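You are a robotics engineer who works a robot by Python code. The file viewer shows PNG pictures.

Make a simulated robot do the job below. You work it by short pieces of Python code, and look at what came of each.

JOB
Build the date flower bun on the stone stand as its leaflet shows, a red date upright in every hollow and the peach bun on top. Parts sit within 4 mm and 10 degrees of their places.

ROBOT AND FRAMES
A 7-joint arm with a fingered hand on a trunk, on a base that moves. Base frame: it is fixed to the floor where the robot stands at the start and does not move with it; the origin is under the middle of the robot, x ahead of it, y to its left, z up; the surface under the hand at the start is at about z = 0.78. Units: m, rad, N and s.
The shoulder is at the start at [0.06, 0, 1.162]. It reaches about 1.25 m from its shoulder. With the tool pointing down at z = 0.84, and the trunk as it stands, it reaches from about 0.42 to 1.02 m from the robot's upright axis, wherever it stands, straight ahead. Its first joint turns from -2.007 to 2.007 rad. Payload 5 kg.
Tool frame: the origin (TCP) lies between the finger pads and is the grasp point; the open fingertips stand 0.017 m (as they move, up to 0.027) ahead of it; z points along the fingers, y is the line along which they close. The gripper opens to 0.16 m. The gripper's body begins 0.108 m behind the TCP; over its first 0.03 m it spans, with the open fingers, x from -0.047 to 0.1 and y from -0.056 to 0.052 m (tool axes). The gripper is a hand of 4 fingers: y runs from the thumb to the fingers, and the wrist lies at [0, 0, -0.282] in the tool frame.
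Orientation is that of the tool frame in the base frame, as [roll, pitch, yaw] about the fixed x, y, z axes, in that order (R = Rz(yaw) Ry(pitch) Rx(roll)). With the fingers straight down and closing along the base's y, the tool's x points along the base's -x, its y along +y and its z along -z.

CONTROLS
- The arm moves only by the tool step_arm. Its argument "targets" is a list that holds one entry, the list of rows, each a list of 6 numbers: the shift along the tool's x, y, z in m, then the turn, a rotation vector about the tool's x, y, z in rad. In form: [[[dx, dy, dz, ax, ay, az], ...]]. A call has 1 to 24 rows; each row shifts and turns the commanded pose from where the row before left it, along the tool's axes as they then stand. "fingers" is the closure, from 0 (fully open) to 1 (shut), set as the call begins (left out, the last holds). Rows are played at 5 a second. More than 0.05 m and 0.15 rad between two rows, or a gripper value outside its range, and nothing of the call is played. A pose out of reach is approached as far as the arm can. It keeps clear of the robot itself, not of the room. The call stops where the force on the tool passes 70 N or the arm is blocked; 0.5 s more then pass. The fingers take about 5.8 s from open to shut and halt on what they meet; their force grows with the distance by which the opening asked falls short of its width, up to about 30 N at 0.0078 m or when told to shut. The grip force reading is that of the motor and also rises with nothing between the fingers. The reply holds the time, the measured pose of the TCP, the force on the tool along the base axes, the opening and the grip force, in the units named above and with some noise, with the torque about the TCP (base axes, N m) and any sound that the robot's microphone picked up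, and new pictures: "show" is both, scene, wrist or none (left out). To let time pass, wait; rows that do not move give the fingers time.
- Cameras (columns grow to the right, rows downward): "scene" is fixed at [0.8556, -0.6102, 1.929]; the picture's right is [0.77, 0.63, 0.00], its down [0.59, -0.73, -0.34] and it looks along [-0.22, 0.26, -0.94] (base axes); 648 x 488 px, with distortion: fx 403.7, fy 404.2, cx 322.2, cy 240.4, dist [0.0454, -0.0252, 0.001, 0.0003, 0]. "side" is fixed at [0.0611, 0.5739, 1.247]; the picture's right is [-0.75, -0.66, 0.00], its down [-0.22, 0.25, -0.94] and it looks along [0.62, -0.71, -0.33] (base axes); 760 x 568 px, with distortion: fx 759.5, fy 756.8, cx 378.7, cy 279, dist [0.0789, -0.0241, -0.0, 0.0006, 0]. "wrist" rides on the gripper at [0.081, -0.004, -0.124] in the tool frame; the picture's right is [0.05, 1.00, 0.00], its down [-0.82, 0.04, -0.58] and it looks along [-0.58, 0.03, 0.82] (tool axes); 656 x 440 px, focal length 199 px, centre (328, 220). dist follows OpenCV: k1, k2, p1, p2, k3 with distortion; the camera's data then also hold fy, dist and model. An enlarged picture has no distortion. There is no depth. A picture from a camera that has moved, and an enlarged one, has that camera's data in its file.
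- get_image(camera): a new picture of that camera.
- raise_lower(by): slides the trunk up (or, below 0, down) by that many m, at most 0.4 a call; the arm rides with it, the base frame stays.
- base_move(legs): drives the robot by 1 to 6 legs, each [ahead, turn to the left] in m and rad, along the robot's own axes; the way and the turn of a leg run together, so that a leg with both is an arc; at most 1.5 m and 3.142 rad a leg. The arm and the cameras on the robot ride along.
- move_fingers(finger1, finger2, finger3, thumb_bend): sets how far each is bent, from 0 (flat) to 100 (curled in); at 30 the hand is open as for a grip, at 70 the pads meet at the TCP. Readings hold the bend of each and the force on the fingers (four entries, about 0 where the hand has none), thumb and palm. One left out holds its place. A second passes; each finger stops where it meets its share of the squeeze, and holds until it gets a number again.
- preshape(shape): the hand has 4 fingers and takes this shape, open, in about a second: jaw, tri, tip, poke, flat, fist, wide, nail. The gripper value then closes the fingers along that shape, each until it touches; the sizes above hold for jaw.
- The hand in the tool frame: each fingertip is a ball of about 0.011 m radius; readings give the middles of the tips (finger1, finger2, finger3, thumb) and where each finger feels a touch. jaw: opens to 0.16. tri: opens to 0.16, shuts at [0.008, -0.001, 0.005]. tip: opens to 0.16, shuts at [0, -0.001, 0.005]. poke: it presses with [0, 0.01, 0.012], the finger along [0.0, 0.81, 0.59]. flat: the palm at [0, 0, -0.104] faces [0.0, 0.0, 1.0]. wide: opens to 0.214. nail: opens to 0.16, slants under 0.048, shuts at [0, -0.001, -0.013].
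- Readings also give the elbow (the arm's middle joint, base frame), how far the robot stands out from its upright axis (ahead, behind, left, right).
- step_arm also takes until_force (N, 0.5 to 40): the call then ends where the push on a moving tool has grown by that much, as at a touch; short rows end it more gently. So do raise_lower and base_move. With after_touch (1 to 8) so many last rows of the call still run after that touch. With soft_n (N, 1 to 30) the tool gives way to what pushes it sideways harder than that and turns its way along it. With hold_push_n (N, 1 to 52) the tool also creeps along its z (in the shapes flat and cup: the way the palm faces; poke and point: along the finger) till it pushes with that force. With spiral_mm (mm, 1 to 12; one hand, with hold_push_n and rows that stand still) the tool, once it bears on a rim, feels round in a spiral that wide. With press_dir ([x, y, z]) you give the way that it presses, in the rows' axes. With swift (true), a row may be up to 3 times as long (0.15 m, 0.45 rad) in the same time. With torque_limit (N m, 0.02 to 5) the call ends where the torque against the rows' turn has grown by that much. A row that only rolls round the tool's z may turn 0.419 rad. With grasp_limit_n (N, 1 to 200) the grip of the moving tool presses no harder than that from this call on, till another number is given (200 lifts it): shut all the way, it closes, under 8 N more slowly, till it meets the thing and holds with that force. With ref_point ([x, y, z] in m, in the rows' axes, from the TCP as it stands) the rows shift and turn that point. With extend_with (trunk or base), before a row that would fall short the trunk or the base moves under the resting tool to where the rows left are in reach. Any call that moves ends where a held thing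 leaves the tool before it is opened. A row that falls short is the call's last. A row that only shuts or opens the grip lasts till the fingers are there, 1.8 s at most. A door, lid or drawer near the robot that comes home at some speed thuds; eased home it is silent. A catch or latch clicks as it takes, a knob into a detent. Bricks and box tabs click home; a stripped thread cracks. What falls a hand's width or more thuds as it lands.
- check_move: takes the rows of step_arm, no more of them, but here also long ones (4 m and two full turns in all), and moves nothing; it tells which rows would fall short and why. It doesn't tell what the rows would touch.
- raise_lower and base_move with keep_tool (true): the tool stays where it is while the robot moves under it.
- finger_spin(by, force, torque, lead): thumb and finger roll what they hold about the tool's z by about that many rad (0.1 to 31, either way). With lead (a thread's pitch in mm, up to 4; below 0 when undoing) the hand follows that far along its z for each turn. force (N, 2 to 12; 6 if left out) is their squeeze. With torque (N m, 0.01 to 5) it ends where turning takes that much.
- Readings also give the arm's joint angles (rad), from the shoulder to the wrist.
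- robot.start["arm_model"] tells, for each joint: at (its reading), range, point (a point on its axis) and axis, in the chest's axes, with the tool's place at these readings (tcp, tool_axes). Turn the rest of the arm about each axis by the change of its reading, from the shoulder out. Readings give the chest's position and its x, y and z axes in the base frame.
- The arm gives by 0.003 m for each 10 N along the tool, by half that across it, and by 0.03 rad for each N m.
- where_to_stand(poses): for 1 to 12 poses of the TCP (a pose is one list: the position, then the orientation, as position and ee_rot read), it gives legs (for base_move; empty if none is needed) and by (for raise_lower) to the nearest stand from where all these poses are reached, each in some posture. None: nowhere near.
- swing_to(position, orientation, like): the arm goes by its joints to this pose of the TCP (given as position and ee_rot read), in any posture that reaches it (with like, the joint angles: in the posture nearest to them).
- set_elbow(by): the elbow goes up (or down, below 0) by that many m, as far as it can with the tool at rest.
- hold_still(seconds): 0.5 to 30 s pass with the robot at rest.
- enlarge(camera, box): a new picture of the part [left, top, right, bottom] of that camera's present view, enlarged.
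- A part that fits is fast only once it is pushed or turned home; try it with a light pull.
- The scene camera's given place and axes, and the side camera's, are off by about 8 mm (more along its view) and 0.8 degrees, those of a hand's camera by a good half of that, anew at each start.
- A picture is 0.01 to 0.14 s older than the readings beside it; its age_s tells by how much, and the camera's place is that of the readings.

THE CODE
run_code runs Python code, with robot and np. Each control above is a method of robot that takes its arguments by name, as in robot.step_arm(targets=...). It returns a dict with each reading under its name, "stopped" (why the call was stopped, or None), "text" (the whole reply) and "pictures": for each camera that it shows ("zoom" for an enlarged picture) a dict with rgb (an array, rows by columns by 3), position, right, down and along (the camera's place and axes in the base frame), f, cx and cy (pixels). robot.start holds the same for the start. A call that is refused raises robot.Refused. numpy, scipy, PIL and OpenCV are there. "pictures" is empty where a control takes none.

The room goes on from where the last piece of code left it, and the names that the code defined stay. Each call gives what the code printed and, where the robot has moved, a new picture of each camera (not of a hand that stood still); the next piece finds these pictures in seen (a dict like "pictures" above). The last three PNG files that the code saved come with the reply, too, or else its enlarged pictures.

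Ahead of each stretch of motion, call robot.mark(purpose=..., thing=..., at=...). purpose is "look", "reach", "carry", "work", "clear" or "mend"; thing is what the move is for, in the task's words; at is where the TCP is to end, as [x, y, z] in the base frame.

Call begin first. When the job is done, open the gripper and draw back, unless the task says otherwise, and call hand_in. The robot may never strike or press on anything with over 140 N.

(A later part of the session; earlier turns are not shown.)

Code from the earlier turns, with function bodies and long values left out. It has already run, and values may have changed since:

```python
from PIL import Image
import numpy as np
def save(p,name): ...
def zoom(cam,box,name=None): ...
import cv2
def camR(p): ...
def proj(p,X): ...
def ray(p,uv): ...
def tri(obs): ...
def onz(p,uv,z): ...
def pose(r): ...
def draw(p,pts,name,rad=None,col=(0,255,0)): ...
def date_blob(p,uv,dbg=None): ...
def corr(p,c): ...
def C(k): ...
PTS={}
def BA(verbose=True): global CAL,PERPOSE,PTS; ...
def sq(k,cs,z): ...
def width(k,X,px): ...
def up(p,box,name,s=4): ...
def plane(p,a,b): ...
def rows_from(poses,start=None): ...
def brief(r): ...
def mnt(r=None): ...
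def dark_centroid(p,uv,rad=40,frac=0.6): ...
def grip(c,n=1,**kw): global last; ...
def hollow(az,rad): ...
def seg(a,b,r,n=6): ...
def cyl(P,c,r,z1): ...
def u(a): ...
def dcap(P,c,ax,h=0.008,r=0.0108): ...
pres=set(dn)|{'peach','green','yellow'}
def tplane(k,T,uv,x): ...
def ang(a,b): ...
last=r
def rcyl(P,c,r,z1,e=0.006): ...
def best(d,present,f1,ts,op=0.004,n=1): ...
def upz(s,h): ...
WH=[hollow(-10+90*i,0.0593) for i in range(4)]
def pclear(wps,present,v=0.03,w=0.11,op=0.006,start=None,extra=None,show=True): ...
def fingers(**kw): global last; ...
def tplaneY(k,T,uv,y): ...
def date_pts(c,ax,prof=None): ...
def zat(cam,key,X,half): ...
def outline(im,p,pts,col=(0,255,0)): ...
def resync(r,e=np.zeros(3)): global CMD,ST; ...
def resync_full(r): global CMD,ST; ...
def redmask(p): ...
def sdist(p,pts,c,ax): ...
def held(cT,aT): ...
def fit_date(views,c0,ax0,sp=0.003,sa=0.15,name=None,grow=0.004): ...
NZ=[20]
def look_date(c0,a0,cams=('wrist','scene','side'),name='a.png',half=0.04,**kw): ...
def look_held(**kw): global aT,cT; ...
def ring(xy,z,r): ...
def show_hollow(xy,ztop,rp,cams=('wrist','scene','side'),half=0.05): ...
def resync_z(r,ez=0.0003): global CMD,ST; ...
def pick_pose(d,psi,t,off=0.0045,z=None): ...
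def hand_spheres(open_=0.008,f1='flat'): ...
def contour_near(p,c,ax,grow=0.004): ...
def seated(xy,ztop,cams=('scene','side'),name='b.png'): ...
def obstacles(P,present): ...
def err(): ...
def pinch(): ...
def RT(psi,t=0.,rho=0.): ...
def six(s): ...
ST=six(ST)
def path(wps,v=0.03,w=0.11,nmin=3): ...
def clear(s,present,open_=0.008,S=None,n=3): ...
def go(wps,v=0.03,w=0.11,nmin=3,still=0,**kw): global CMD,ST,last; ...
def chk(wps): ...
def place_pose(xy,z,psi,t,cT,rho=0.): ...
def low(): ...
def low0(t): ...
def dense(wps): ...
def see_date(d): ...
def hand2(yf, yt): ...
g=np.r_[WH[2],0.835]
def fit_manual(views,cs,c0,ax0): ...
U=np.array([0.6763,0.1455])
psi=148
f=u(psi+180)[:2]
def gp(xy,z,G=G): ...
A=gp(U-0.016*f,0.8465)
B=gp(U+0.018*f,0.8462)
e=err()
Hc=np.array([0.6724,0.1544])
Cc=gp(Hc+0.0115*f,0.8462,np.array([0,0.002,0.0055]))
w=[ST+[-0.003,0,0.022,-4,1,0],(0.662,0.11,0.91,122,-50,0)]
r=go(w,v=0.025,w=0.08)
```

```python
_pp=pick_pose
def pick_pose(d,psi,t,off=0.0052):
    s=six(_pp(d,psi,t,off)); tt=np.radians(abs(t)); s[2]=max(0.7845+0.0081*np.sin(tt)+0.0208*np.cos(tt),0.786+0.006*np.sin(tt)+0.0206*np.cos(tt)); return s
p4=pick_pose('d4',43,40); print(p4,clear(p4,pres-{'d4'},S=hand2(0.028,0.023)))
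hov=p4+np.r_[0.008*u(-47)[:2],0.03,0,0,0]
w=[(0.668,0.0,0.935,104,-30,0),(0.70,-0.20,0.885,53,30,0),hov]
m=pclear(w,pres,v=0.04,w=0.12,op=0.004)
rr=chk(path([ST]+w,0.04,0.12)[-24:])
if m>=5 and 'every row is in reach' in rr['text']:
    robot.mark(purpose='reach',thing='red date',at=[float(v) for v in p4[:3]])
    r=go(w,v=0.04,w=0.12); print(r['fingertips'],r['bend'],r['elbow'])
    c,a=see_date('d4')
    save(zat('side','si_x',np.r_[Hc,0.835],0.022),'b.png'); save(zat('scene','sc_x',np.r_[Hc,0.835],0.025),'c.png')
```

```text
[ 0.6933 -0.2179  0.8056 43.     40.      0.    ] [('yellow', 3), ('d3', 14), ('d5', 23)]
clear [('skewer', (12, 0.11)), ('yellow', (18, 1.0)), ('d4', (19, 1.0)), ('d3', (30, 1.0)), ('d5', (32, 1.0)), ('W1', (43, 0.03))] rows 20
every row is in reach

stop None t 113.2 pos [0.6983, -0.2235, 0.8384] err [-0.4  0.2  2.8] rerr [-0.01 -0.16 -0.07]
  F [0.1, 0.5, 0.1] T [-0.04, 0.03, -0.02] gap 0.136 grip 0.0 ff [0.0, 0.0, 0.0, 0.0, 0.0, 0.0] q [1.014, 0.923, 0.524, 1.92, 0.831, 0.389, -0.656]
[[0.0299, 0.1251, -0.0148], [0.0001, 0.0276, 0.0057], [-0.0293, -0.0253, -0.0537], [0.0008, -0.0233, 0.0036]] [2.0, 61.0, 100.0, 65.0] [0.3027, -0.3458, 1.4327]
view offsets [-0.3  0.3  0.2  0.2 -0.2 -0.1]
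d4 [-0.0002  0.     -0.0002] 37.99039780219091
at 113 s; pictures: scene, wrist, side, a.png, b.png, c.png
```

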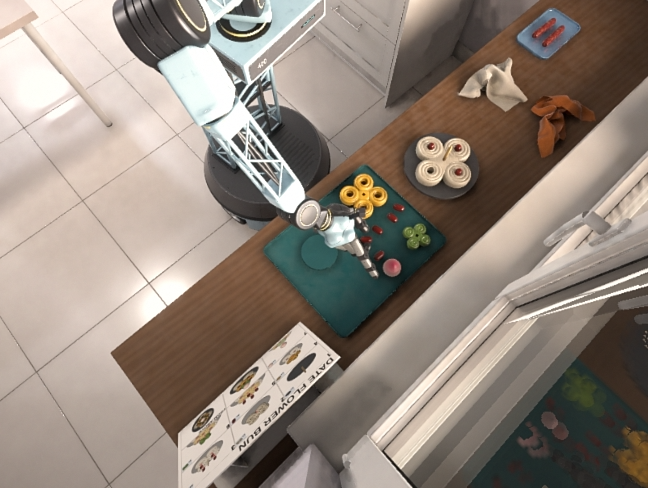

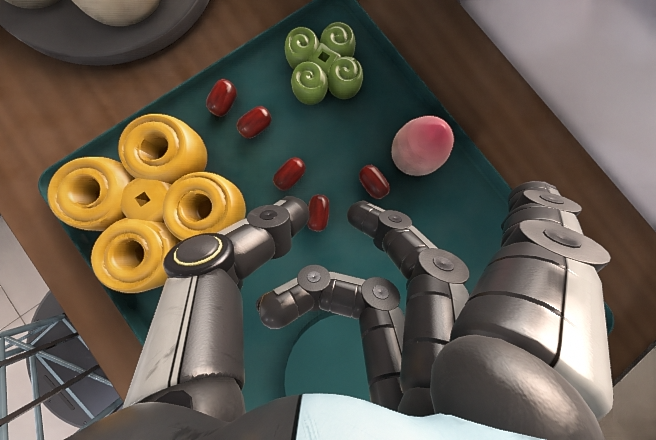

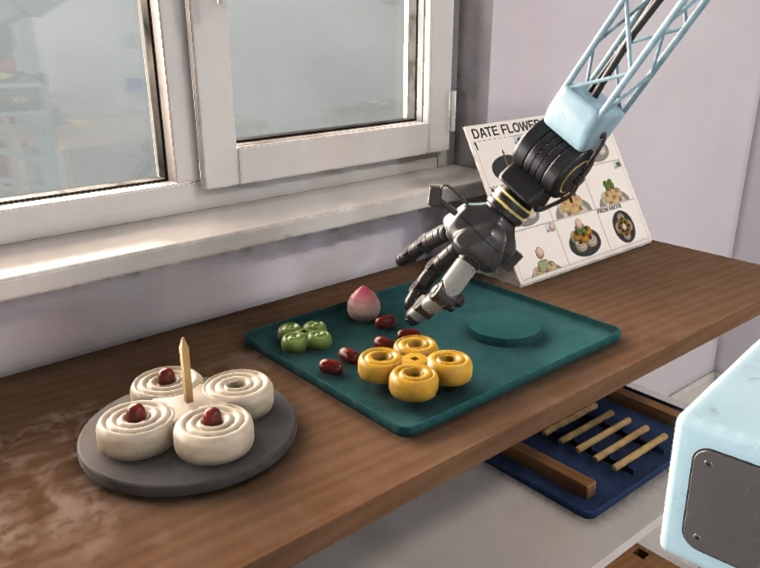

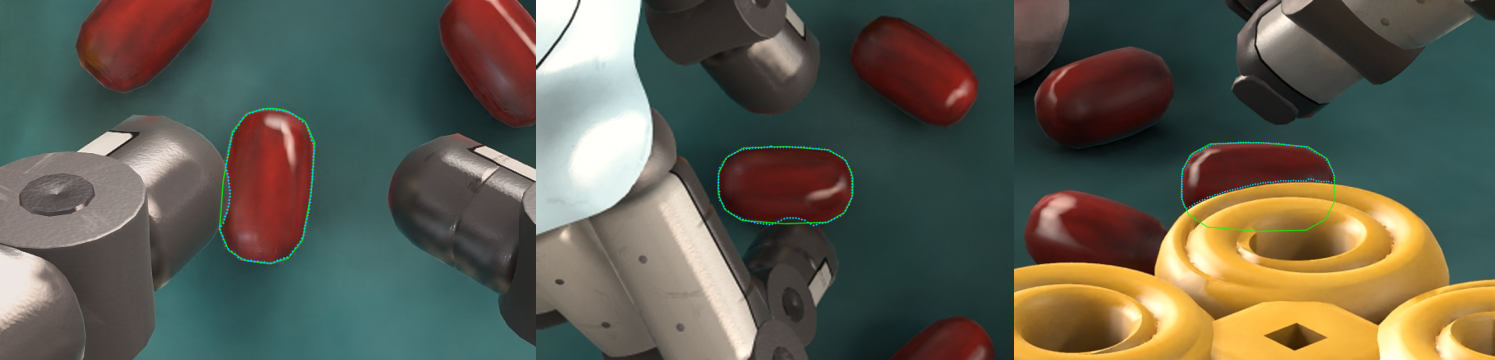

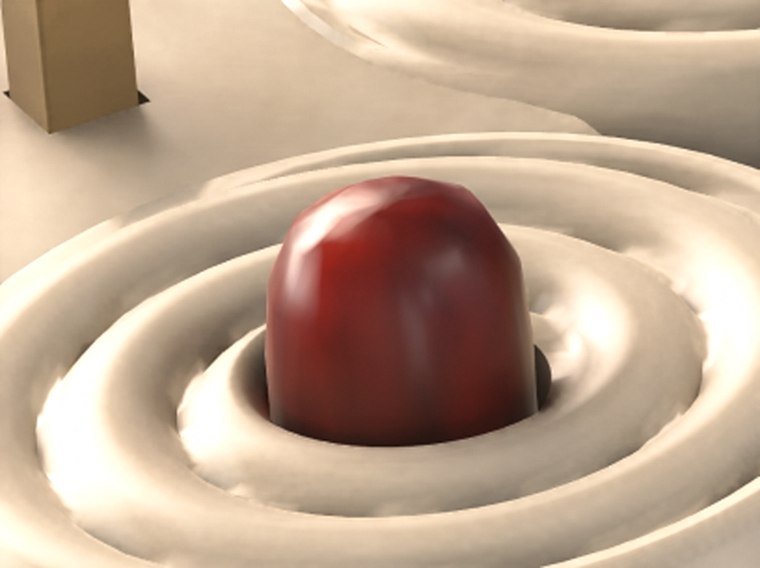

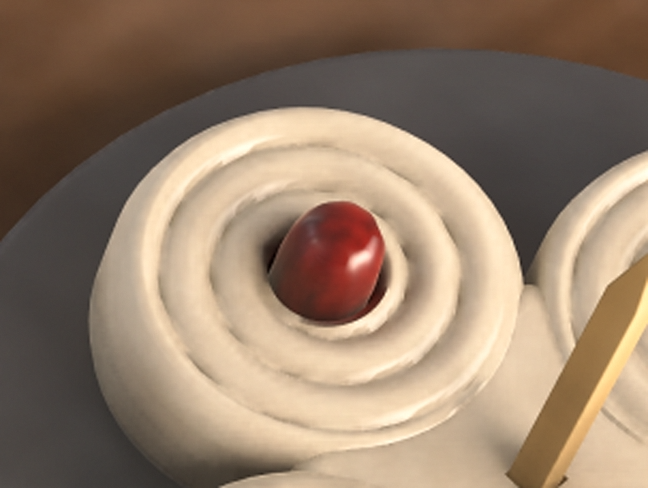

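```python
cs=[[(270,415),(265,350),(267,295),(276,262),(296,217),(335,191),(380,177),(410,176),(465,187),(495,220),(521,260),(532,330),(537,400)],
    [(271,283),(277,260),(290,232),(305,212),(325,202),(345,202),(365,209),(381,228),(385,250),(380,275),(368,302)]]
c,a=fit_manual([C('si_x'),C('sc_x')],cs,np.r_[Hc,0.826],np.array([0,0,-1.])); print(c,a,'tilt',np.degrees(np.arccos(-a[2])),'top',c-0.017*a)
p4=pick_pose('d4',42,40); p4[2]-=0.0012
r=go([upz(p4,0.014)+np.r_[0.001*u(-47)[:2],0,0,0,0],p4],v=0.006,until_force=2.5); print(r.get('touch'))
if r['stopped']: resync_z(r)
P,R=pose(last); cT=R.T@(PTS['d4']-P); aT=R.T@u(39); c,a=look_held(cams=('wrist','scene'))
```

```text
cost 8.906298111427366
[0.6721 0.1543 0.8259] [ 0.0174 -0.0086 -0.9998] tilt 1.1119096327465312 top [0.6718 0.1544 0.8429]
stop None t 115.3 pos [0.6926, -0.2185, 0.8046] err [-0.6 -0.7  0.2] rerr [ 0.13 -0.18  0.09]
  F [0.4, 0.0, -0.3] T [0.01, -0.01, -0.03] gap 0.136 grip 0.0 ff [0.1, 0.1, 0.0, 0.0, 0.0, 0.0] q [1.044, 0.995, 0.559, 1.929, 0.846, 0.318, -0.71]
None
view offsets [ 0.3 -0.5 -0.5 -0.2]
date [ 0.702  -0.2138  0.7959] [ 0.7778  0.6273 -0.0399] in tool [0.0021 0.0028 0.0132] [0.736  0.0559 0.6747] lower end [ 0.7129 -0.205   0.7954]
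at 115 s; pictures: scene, wrist, side, a.png
```

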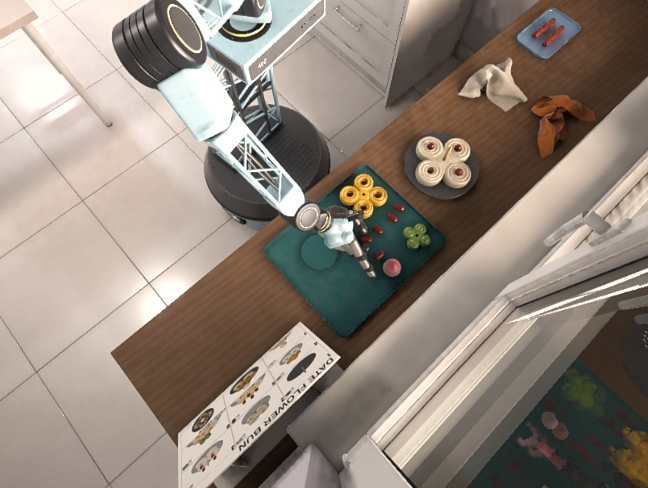

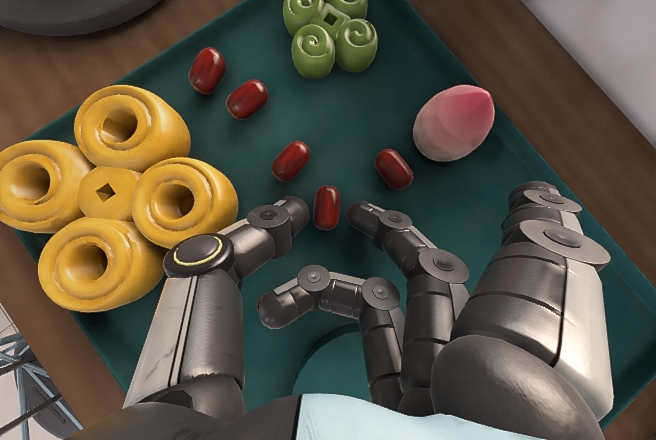

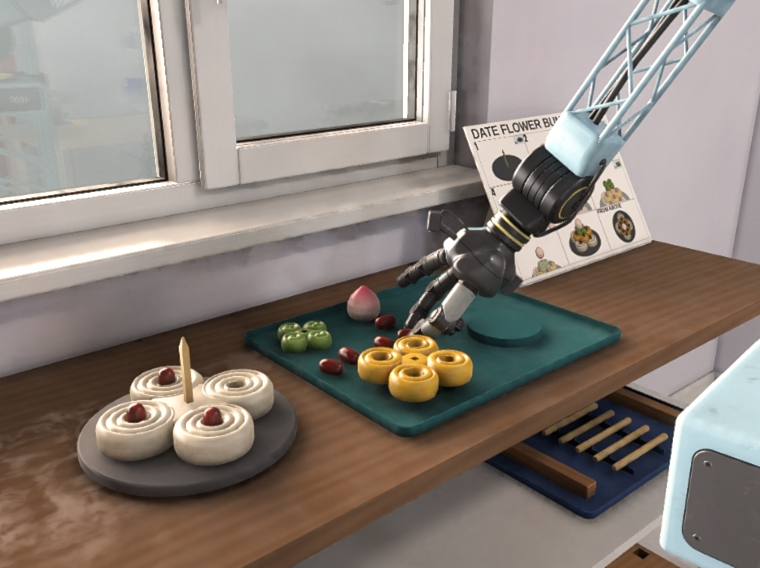

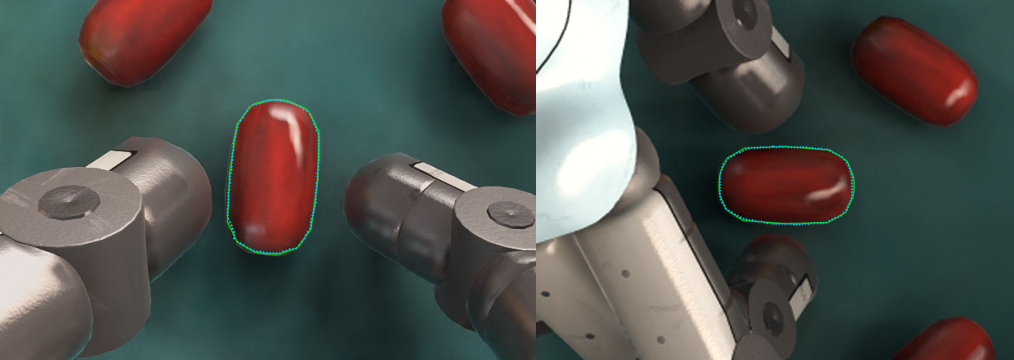

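```python
r=fingers(finger2=68,thumb_bend=70); print(r.get('touch')); c,a=look_held(cams=('wrist','scene'))
```

```text
stop None t 116.5 pos [0.6933, -0.2181, 0.8053] err [ 0.1 -0.3  0.9] rerr [ 0.2  -0.12  0.17]
  F [-0.6, 0.0, 2.2] T [0.0, 0.0, 0.02] gap 0.1292 grip 3.1 ff [0.0, 2.3, 0.1, 0.1, 3.5, 0.0] q [1.042, 0.993, 0.557, 1.929, 0.846, 0.321, -0.709]
  tips [[0.0299, 0.1251, -0.0148], [-0.0002, 0.0232, 0.0078], [-0.0293, -0.0253, -0.0537], [-0.0004, -0.0149, 0.0046]] [2.0, 63.0, 100.0, 70.0]
[None, [-0.0006, 0.0135, 0.0105], None, [-0.0027, -0.0053, 0.0092]]
view offsets [ 0.3 -0.2 -0.3 -0.3]
date [ 0.7029 -0.215   0.7964] [ 0.7245  0.6793 -0.117 ] in tool [0.0012 0.0041 0.0127] [ 0.6826 -0.017   0.7306] lower end [ 0.713  -0.2055  0.7948]
at 116 s; pictures: scene, wrist, side, a.png
```

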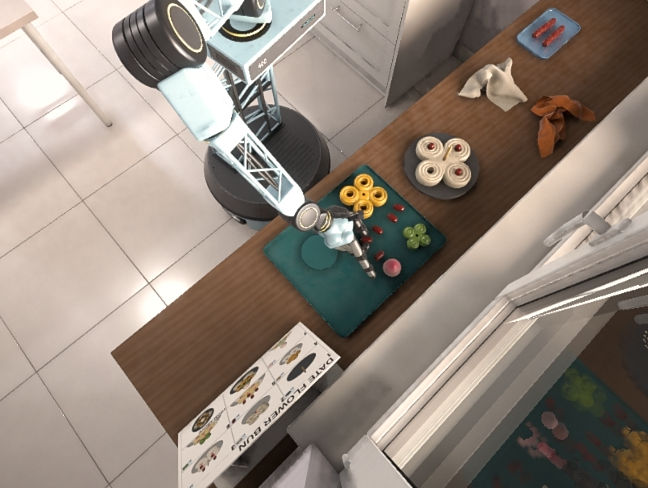

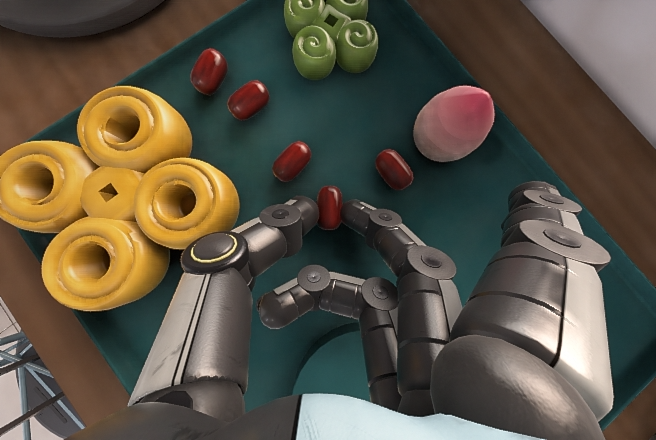

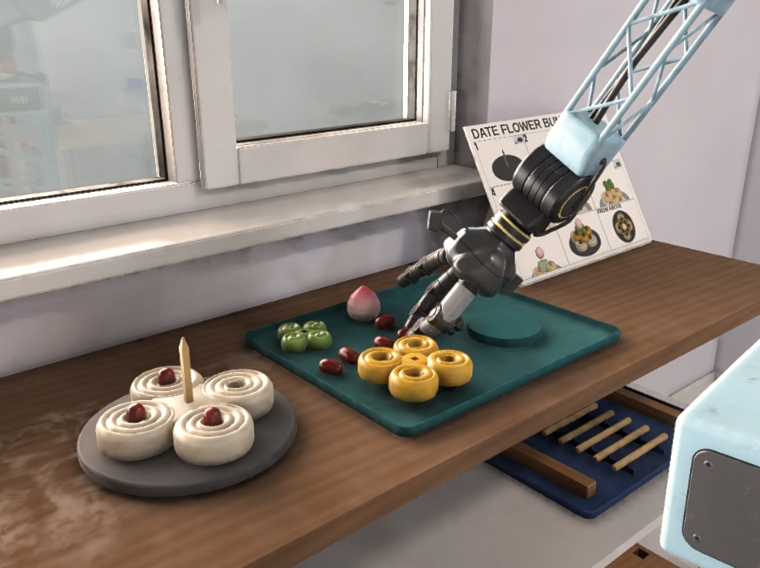

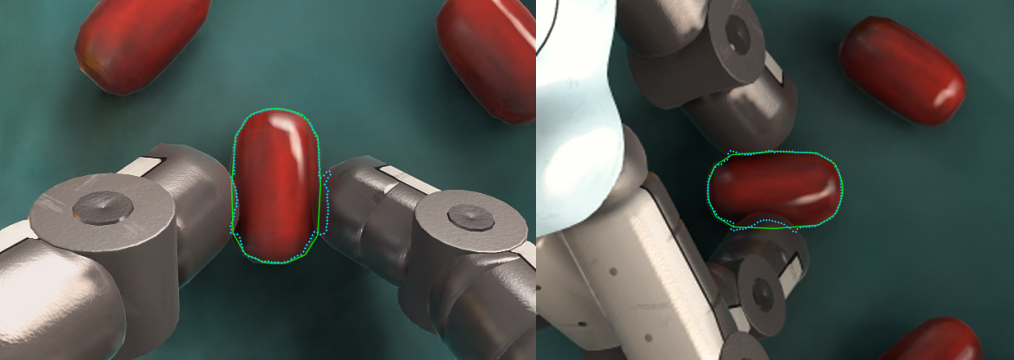

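```python
pres.discard('d4')
WH[3]=np.array([0.7199,0.0850])
cT=np.array([0.0005,0.0045,0.0145]); aT=np.array([0.76,-0.03,0.645]); aT/=np.linalg.norm(aT)
h=place_pose(WH[3],0.845,75,-50,low(),-1)
print(clear(upz(h,-0.02),pres,S=hand_spheres(0.006),n=6))
w=[ST+[0.003,-0.003,0.025,0,0,0],(0.705,-0.17,0.91,52,20,0),(h[0],h[1]-0.035,0.945,73,-42,-1),upz(h,0.05)+[0,0,0,0,2,0],h]
m=pclear(w[1:],pres,extra=held(cT,aT),op=0,v=0.036,w=0.11,start=w[0])
rr=chk(path([ST]+w,0.036,0.11)[-24:])
if m>=8 and 'every row is in reach' in rr['text']:
    robot.mark(purpose='carry',thing='red date',at=[float(v) for v in upz(h,-0.02)[:3]])
    r=go(w,v=0.033,w=0.11); print(r['fingertips'],r['bend'],r.get('touch'),r['elbow'])
    c,a=look_held(); print(WH[3])
```

```text
[('W', 0), ('W2', 10), ('W0', 16), ('skewer', 20), ('W1', 21), ('stand', 27)]
clear [('W', (9, 1.0)), ('yellow', (15, 0.03)), ('skewer', (22, 1.0)), ('d3', (26, 0.03)), ('W2', (28, 1.0)), ('W0', (32, 1.0))] rows 19
every row is in reach

stop None t 121.1 pos [0.7189, 0.0964, 0.8671] err [ 0.6 -0.3  0.5] rerr [ 0.09 -0.   -0.09]
  F [0.6, 0.5, 0.2] T [-0.01, 0.03, 0.02] gap 0.1265 grip 3.2 ff [0.1, 3.4, 0.1, 0.0, 3.2, 0.0] q [-0.545, 1.044, -0.216, 1.431, -0.504, 1.288, 0.949]
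[[0.0299, 0.1251, -0.0148], [0.0002, 0.0253, 0.0084], [-0.0293, -0.0253, -0.0537], [-0.0003, -0.013, 0.0049]] [2.0, 63.0, 100.0, 70.0] [None, [-0.0007, 0.0163, 0.0093], None, [-0.0032, -0.0037, 0.008]] [0.4516, 0.2239, 1.3746]
view offsets [ 1.  -0.2 -0.4 -0.8  0.2 -0.1]
date [0.722  0.0847 0.8592] [ 0.0549  0.0175 -0.9983] in tool [-0.0006  0.0059  0.0132] [0.7844 0.0313 0.6194] lower end [0.7228 0.0849 0.8452]
[0.7199 0.085 ]
at 121 s; pictures: scene, wrist, side, a.png
```

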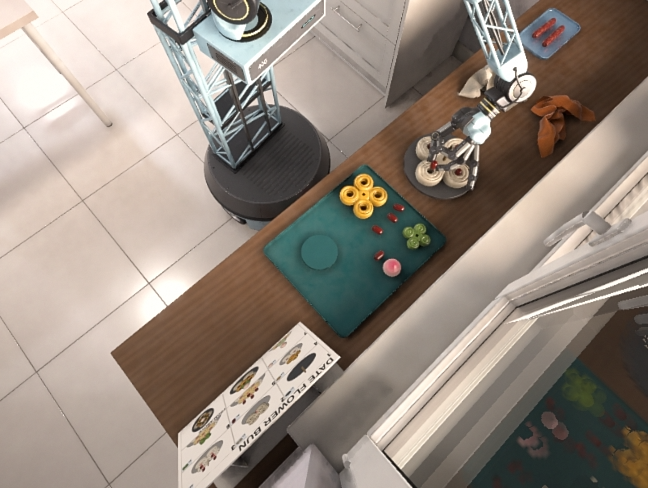

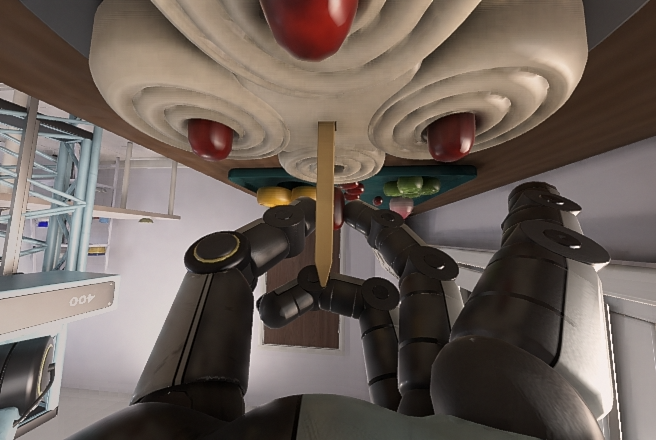

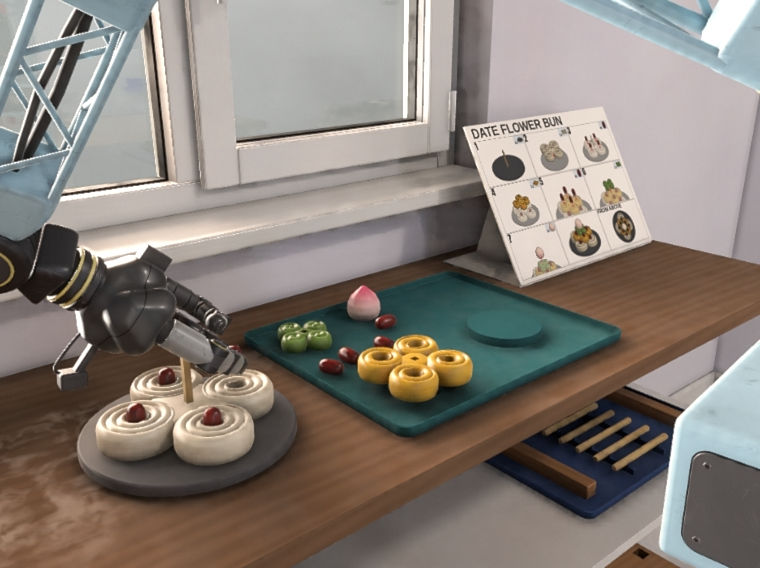

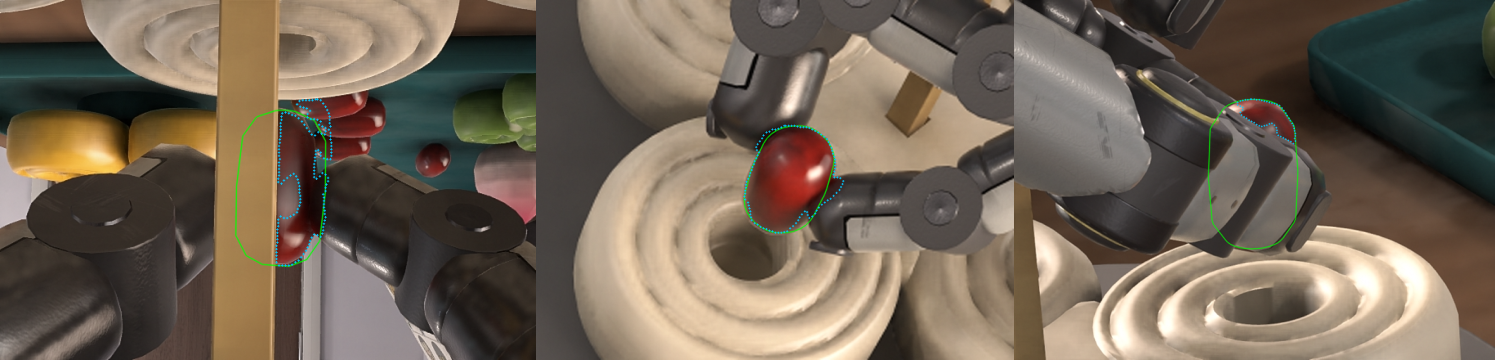

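```python
cT=np.array([0.0,0.0048,0.0142]); aT=np.array([0.76,-0.03,0.645]); aT/=np.linalg.norm(aT)
c,a=look_held(cams=('scene','side'),name='b.png',sp=0.002,sa=0.08)
d=WH[3]-(c+0.01*a)[:2]; print('corr',d)
if np.abs(d).max()<0.004:
    s=ST+np.r_[0.8*d,0,0,0,0]
    r=go([upz(s,-0.008),upz(s,-0.022)],v=0.004,until_force=2.2); print(r['fingertips'],r['bend'],r.get('touch'))
    if r['stopped']: resync_z(r,0.0008)
    c,a=look_held(cams=('scene','side'),sp=0.002,sa=0.08)
```

```text
view offsets [ 0.1 -0.1  0.  -0.1]
date [0.7212 0.0849 0.8594] [ 0.0334  0.0114 -0.9994] in tool [-0.0008  0.005   0.0131] [0.7776 0.0122 0.6287] lower end [0.7216 0.0851 0.8454]
corr [-0.0016 -0.    ]
stop stopped in row 8: the force on the tool changed by as much as was asked; the commanded pose now lies on the row's line, as far along as the tool got t 123.4 pos [0.7182, 0.0975, 0.8466] err [1.1 0.9 2. ] rerr [ 0.21 -0.   -0.08]
  F [0.1, -0.1, 0.6] T [-0.03, -0.01, 0.02] gap 0.1279 grip 3.0 ff [0.0, 2.6, 0.0, 0.0, 2.9, 0.1] q [-0.545, 1.075, -0.216, 1.421, -0.501, 1.271, 0.96]
[[0.0299, 0.1251, -0.0148], [-0.0002, 0.0233, 0.0087], [-0.0293, -0.0253, -0.0537], [-0.0001, -0.0134, 0.0047]] [2.0, 63.0, 100.0, 70.0] [None, [-0.001, 0.0153, 0.0089], None, [-0.0004, -0.0072, 0.0106]]
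view offsets [ 0.  -0.   0.1  0. ]
date [0.72   0.0857 0.8389] [ 0.032  -0.0056 -0.9995] in tool [-0.0012  0.0047  0.0134] [0.7656 0.0158 0.6431] lower end [0.7204 0.0856 0.825 ]
at 123 s; pictures: scene, wrist, side, b.png, a.png
```

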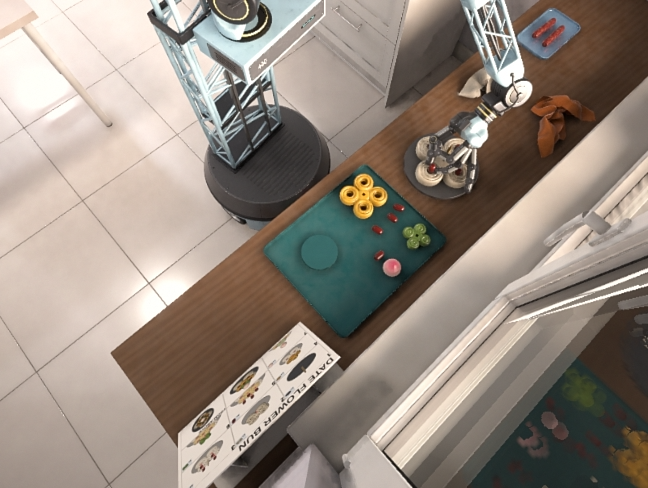

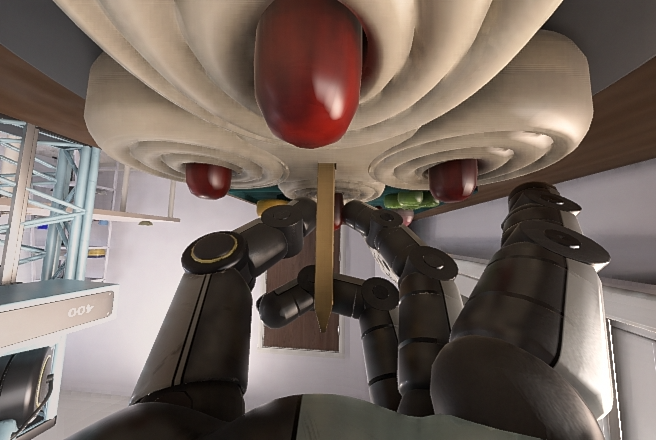

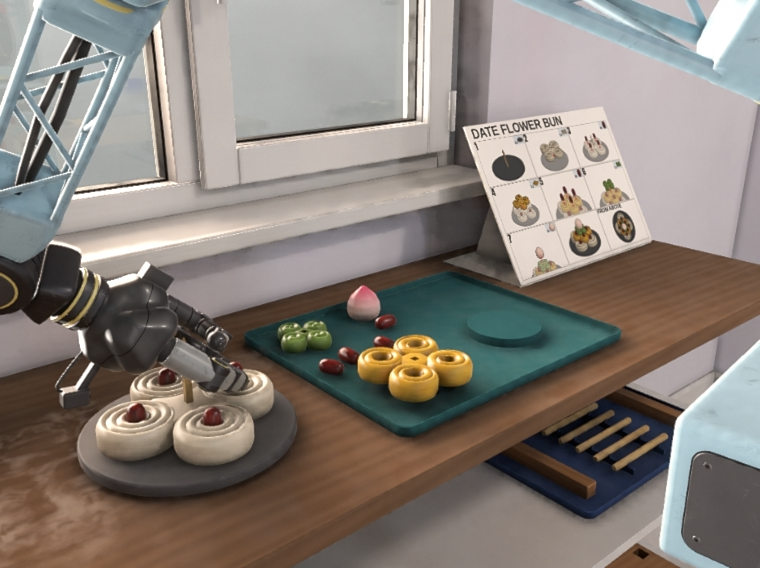

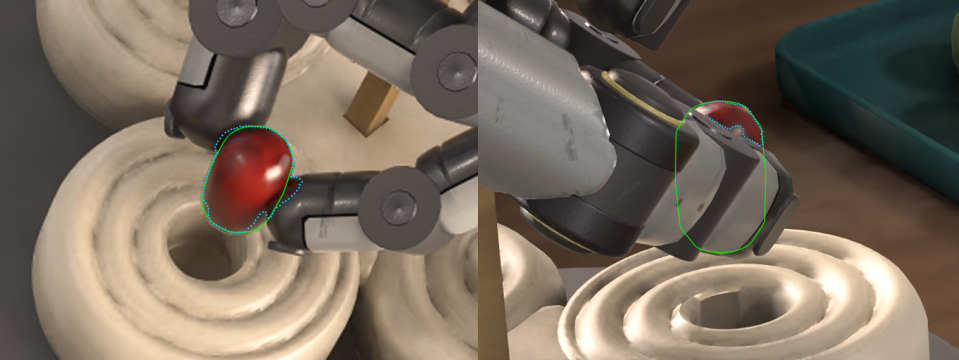

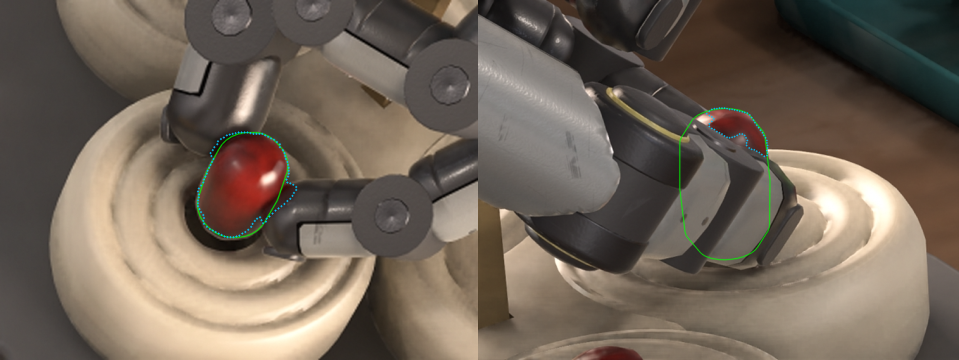

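```python
robot.mark(purpose='clear',thing='red date',at=[float(ST[0]),float(ST[1]),0.93])
r=fingers(finger2=59,thumb_bend=62); print(r.get('touch'))
def ref_overlay(xy,zc,cams=('wrist','scene','side'),name='a.png',half=0.028):
    ims=[]; NZ[0]+=1
    for cam in cams:
        p=zat(cam,cam[:2]+str(NZ[0]),np.r_[xy,zc+0.009],half); im=p['rgb'].copy(); outline(im,p,date_pts(np.r_[xy,zc],np.array([0,0,-1.])),(0,200,255))
        ims.append(cv2.resize(im,(int(im.shape[1]*360/im.shape[0]),360),interpolation=cv2.INTER_AREA))
    Image.fromarray(np.hstack(ims)).save(name)
ref_overlay(WH[3],0.8258)
```

```text
stop None t 124.7 pos [0.7173, 0.0973, 0.846] err [0.2 0.7 0.2] rerr [ 0.21 -0.   -0.08]
  F [-0.5, 0.6, -0.8] T [-0.03, -0.02, 0.02] gap 0.139 grip 0.8 ff [0.1, 0.0, 0.1, 0.1, 0.2, 0.0] q [-0.545, 1.075, -0.216, 1.422, -0.501, 1.269, 0.96]
  tips [[0.0299, 0.1251, -0.0148], [0.0003, 0.032, 0.0056], [-0.0293, -0.0253, -0.0537], [-0.0001, -0.0257, 0.0037]] [2.0, 59.0, 100.0, 63.0]
None
at 125 s; pictures: scene, wrist, side, a.png
```

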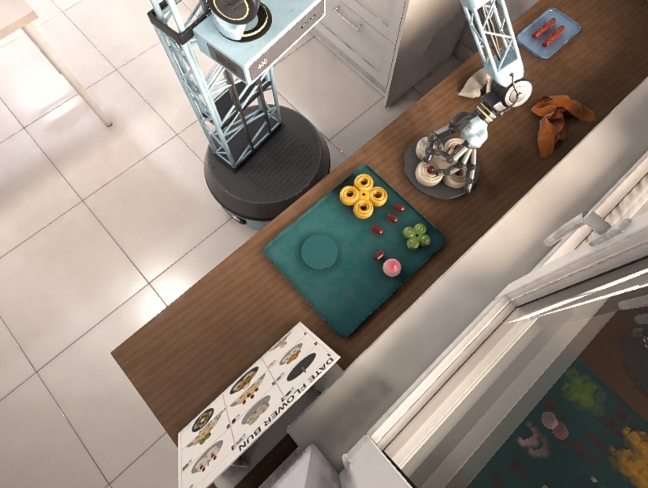

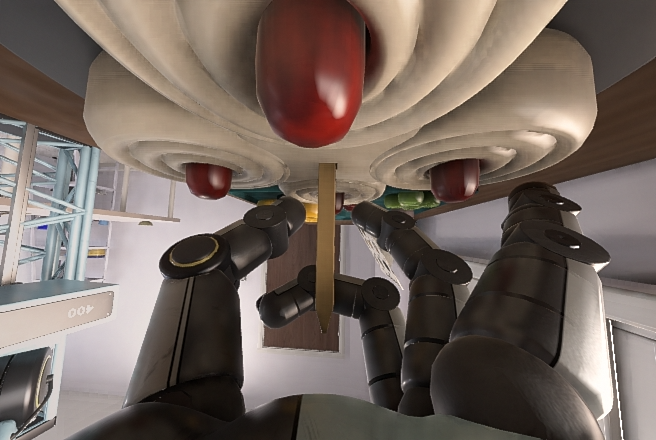

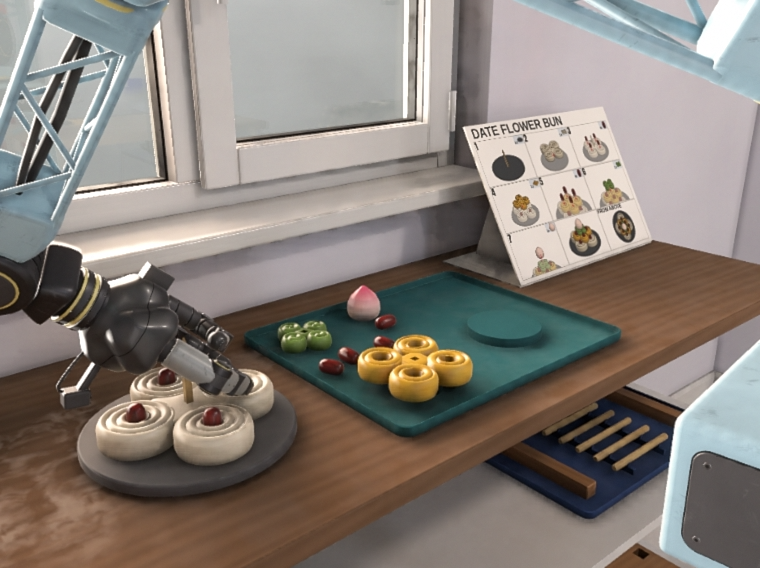

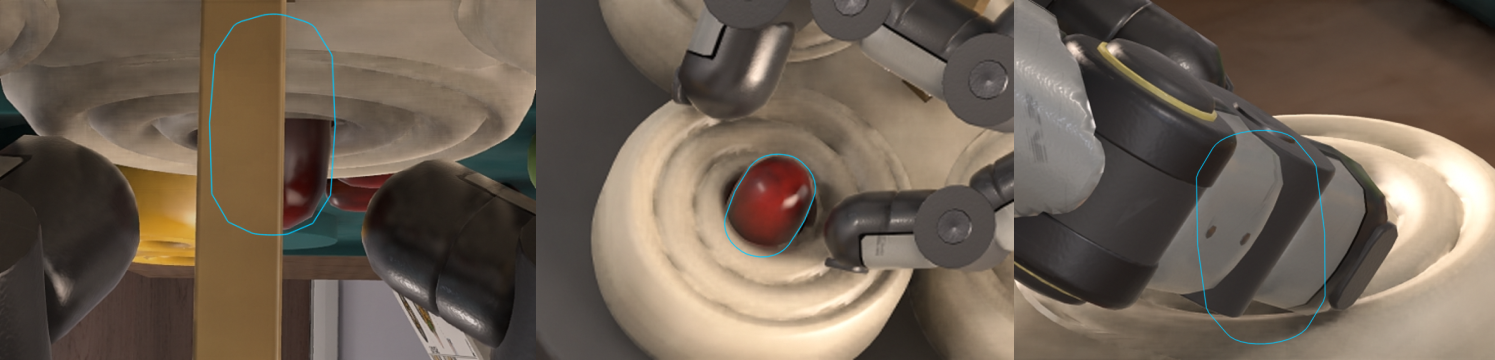

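```python
pres.add('W3')
w=[upz(ST,0.045),ST+[-0.004,-0.008,0.095,-2,10,1]]
m=pclear(w,pres,v=0.025,w=0.08,op=0.008)
r=go(w,v=0.025,w=0.08)
OY=np.array([0.0077,0,0]); gy=np.r_[(PTS['yc']-RT(32.06)@OY)[:2],0.820,32.06,0,0]
robot.mark(purpose='reach',thing='yellow flower layer',at=[float(v) for v in gy[:3]])
r=fingers(finger1=30,finger2=30,thumb_bend=29)
w=[(0.665,-0.02,0.945,52,-18,0),upz(gy,0.055)]
m=pclear(w,pres,v=0.02,w=0.06,op=0.05)
r=go(w,v=0.018,w=0.06); print(r['fingertips'],r['bend'])
ob=[]
for cam in ('wrist','side','scene'):
    p=zat(cam,cam[:2]+'_y2',PTS['yc'],0.02); uv=proj(p,PTS['yc'])[0]; c,n=dark_centroid(p,uv,90,0.7); print(cam,uv,c,n); ob.append((p,c)); save(p,'abc'[len(ob)-1]+'.png')
```

```text
clear [('W', (2, 0.09)), ('W3', (3, 0.09)), ('W2', (12, 0.09)), ('W0', (17, 0.09)), ('skewer', (20, 0.09)), ('W1', (22, 0.09))] rows 7
stop None t 126.6 pos [0.7143, 0.089, 0.9422] err [1.2 0.4 1.4] rerr [-0.23 -0.   -0.  ]
  F [-0.2, -0.7, 0.1] T [-0.02, 0.0, -0.01] gap 0.1424 grip 0.0 ff [0.0, 0.0, 0.1, 0.0, 0.0, 0.0] q [-0.483, 0.857, -0.192, 1.527, -0.433, 1.239, 0.866]
stop None t 127.8 pos [0.7144, 0.0889, 0.9422] err [1.3 0.3 1.4] rerr [-0.34  0.03 -0.  ]
  F [0.7, -0.4, 0.0] T [-0.02, 0.01, -0.01] gap 0.1458 grip 0.1 ff [0.0, 0.0, 0.1, 0.0, 0.1, 0.0] q [-0.483, 0.859, -0.192, 1.527, -0.433, 1.239, 0.866]
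  tips [[0.0303, 0.1083, -0.0038], [0.0006, 0.048, 0.008], [-0.0293, -0.0253, -0.0537], [-0.0003, -0.0488, 0.0057]] [16.0, 51.0, 100.0, 54.0]
clear [('yellow', (29, 1.0)), ('riser', (66, 1.0)), ('rim', (69, 1.0)), ('d3', (73, 0.97)), ('skewer', (84, 0.03)), ('W2', (94, 0.03))] rows 19
stop None t 132.0 pos [0.602, -0.1167, 0.8751] err [-0.6  0.   0.1] rerr [ 0.24  0.01 -0.03]
  F [-0.2, 0.4, -0.1] T [-0.04, -0.02, 0.01] gap 0.1396 grip 0.1 ff [0.1, 0.0, 0.0, 0.0, 0.0, 0.1] q [0.14, 0.592, -0.087, 2.096, 0.117, 0.461, 0.696]
[[0.0302, 0.0907, 0.0067], [0.0002, 0.0661, 0.0083], [-0.0293, -0.0253, -0.0537], [0.0002, -0.0599, 0.0087]] [29.0, 42.0, 100.0, 53.0]
wrist [336.264  223.1266] (np.float64(330.695430238211), np.float64(206.27491492464753)) 8228
side [391.4657 290.2075] (np.float64(389.53435114503816), np.float64(319.35114503816794)) 131
scene [333.495  255.5871] (np.float64(274.93384514864425), np.float64(264.641130349559)) 6122
at 132 s; pictures: scene, wrist, side, a.png, b.png, c.png
```

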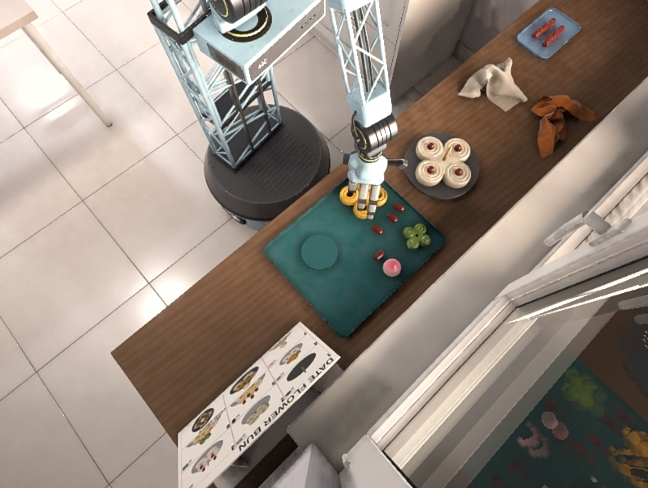

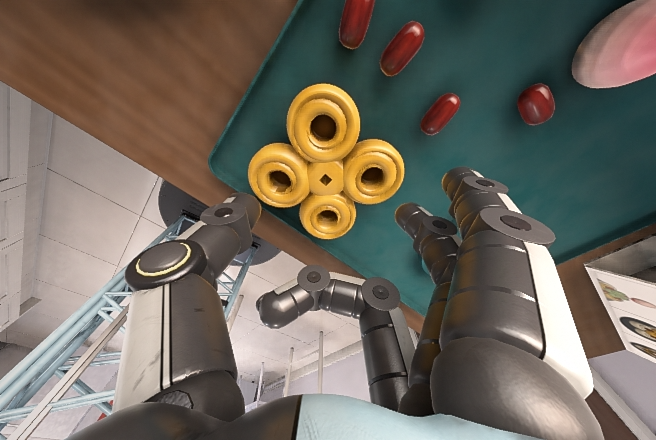

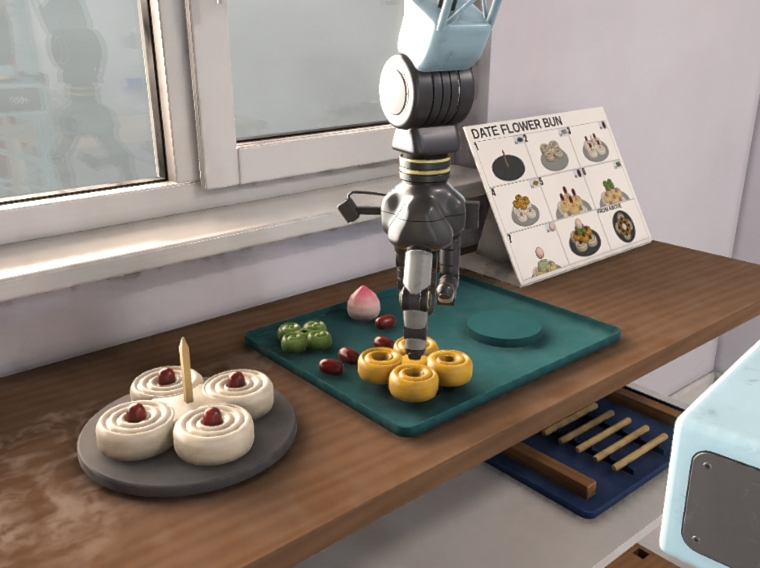

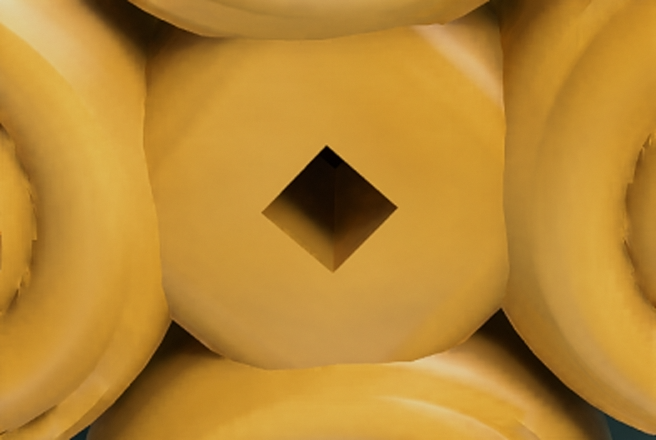

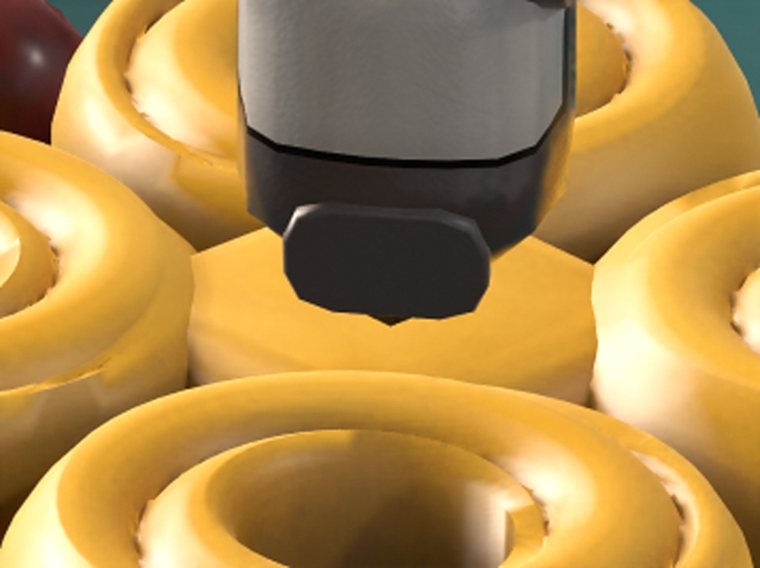

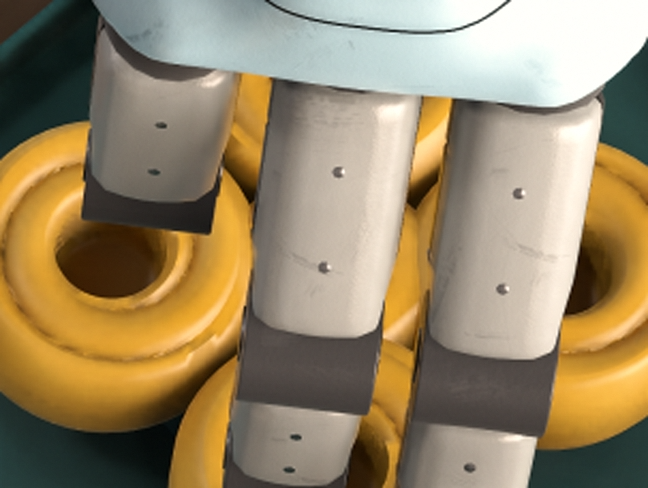

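```python
print(onz(C('wr_y2'),(329.7,210),PTS['yc'][2])-PTS['yc'],sq('wr_y2',[(326.5,145),(398,208),(333,273),(262,212.5)],PTS['yc'][2]))
r=go([upz(gy,0.042)],v=0.004,grasp_limit_n=10); print(r['fingertips'],r['bend'])
if r['fingertips'][3][1]>-0.092: r=fingers(finger2=30,thumb_bend=29)
```

```text
[0.0007 0.0012 0.    ] (array([8.8643, 8.8348, 8.8486, 8.8174]), array([-8.0291, -7.7775, -8.1419, -7.6748]))
stop None t 133.7 pos [0.6032, -0.1153, 0.8634] err [0.6 1.4 1.4] rerr [ 0.24  0.01 -0.03]
  F [-0.7, -0.6, 0.7] T [0.03, 0.0, -0.02] gap 0.1503 grip 0.1 ff [0.0, 0.0, 0.0, 0.1, 0.1, 0.1] q [0.145, 0.614, -0.082, 2.094, 0.12, 0.438, 0.691]
[[0.0302, 0.0907, 0.0067], [-0.0007, 0.0737, 0.0093], [-0.0293, -0.0253, -0.0537], [-0.0003, -0.0711, 0.0094]] [29.0, 38.0, 100.0, 53.0]
stop None t 135.0 pos [0.6031, -0.1153, 0.8634] err [0.5 1.4 1.4] rerr [ 0.24  0.01 -0.03]
  F [-0.1, 0.1, 0.0] T [0.0, 0.0, 0.0] gap 0.1598 grip 0.1 ff [0.0, 0.0, 0.1, 0.0, 0.0, 0.1] q [0.145, 0.614, -0.082, 2.094, 0.12, 0.438, 0.691]
  tips [[0.0302, 0.0907, 0.0067], [0.0002, 0.0841, 0.0084], [-0.0293, -0.0253, -0.0537], [0.0002, -0.0815, 0.0082]] [29.0, 33.0, 100.0, 34.0]
at 135 s; pictures: scene, wrist, side
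```

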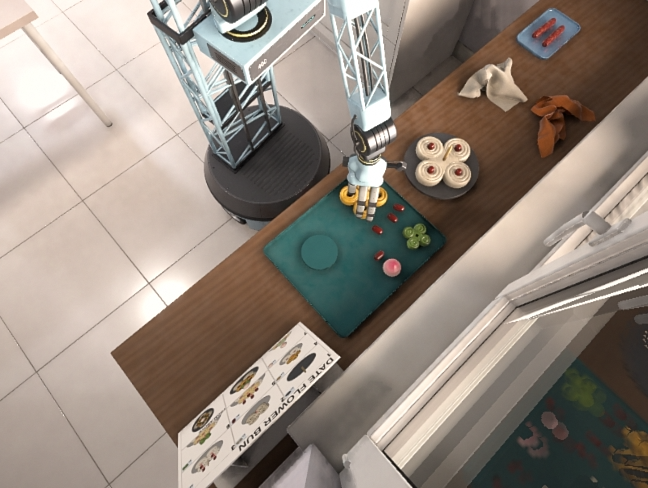

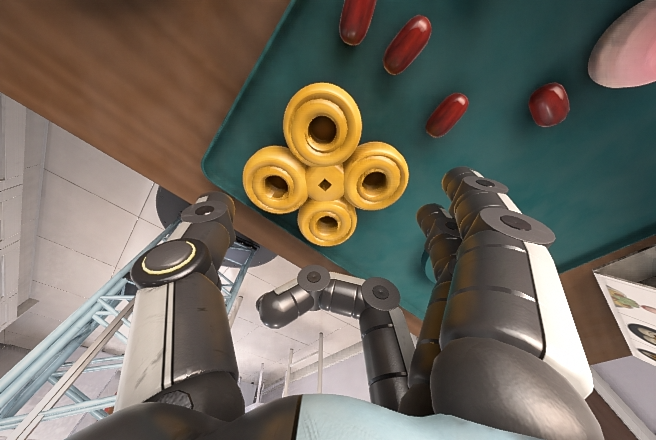

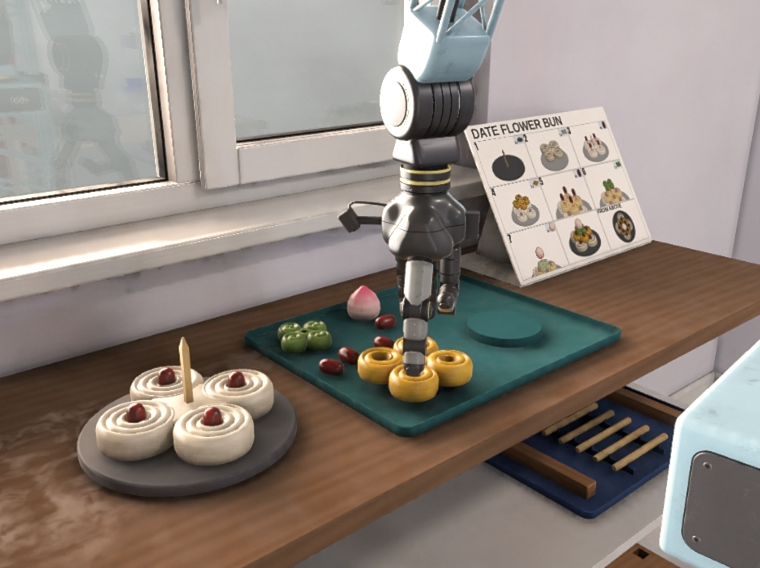

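```python
r=go([upz(gy,0.024)],v=0.003); print(r['fingertips'],r['bend'])
if r['fingertips'][3][1]<-0.089:
    r=go([gy],v=0.005,until_force=3); print(r['fingertips'],r['bend'],r.get('touch'))
    if r['stopped']: resync_z(r)
save(zat('wrist','wr_x',PTS['yc'],0.075),'a.png'); save(zat('side','si_x',PTS['yc'],0.07),'b.png')
```

```text
stop None t 137.2 pos [0.6026, -0.1168, 0.8457] err [ 0.  -0.1  1.7] rerr [0.24 0.01 0.08]
  F [-0.7, -0.3, 0.8] T [-0.03, -0.02, -0.02] gap 0.1721 grip 0.0 ff [0.1, 0.0, 0.0, 0.0, 0.1, 0.0] q [0.15, 0.648, -0.077, 2.093, 0.126, 0.407, 0.684]
[[0.0302, 0.0907, 0.0067], [-0.0002, 0.0896, 0.0071], [-0.0293, -0.0253, -0.0537], [-0.0002, -0.0937, 0.0044]] [29.0, 30.0, 100.0, 32.0]
stop None t 139.1 pos [0.6019, -0.1154, 0.8209] err [-0.7  1.3  0.9] rerr [ 0.17  0.11 -0.03]
  F [-0.5, 0.2, -0.1] T [0.03, 0.02, 0.01] gap 0.1721 grip 0.0 ff [0.1, 0.0, 0.0, 0.0, 0.0, 0.1] q [0.155, 0.693, -0.07, 2.087, 0.133, 0.367, 0.679]
[[0.0302, 0.0907, 0.0067], [-0.0002, 0.0896, 0.0071], [-0.0293, -0.0253, -0.0537], [-0.0002, -0.0937, 0.0044]] [29.0, 30.0, 100.0, 32.0] None
at 139 s; pictures: scene, wrist, side, a.png, b.png
```

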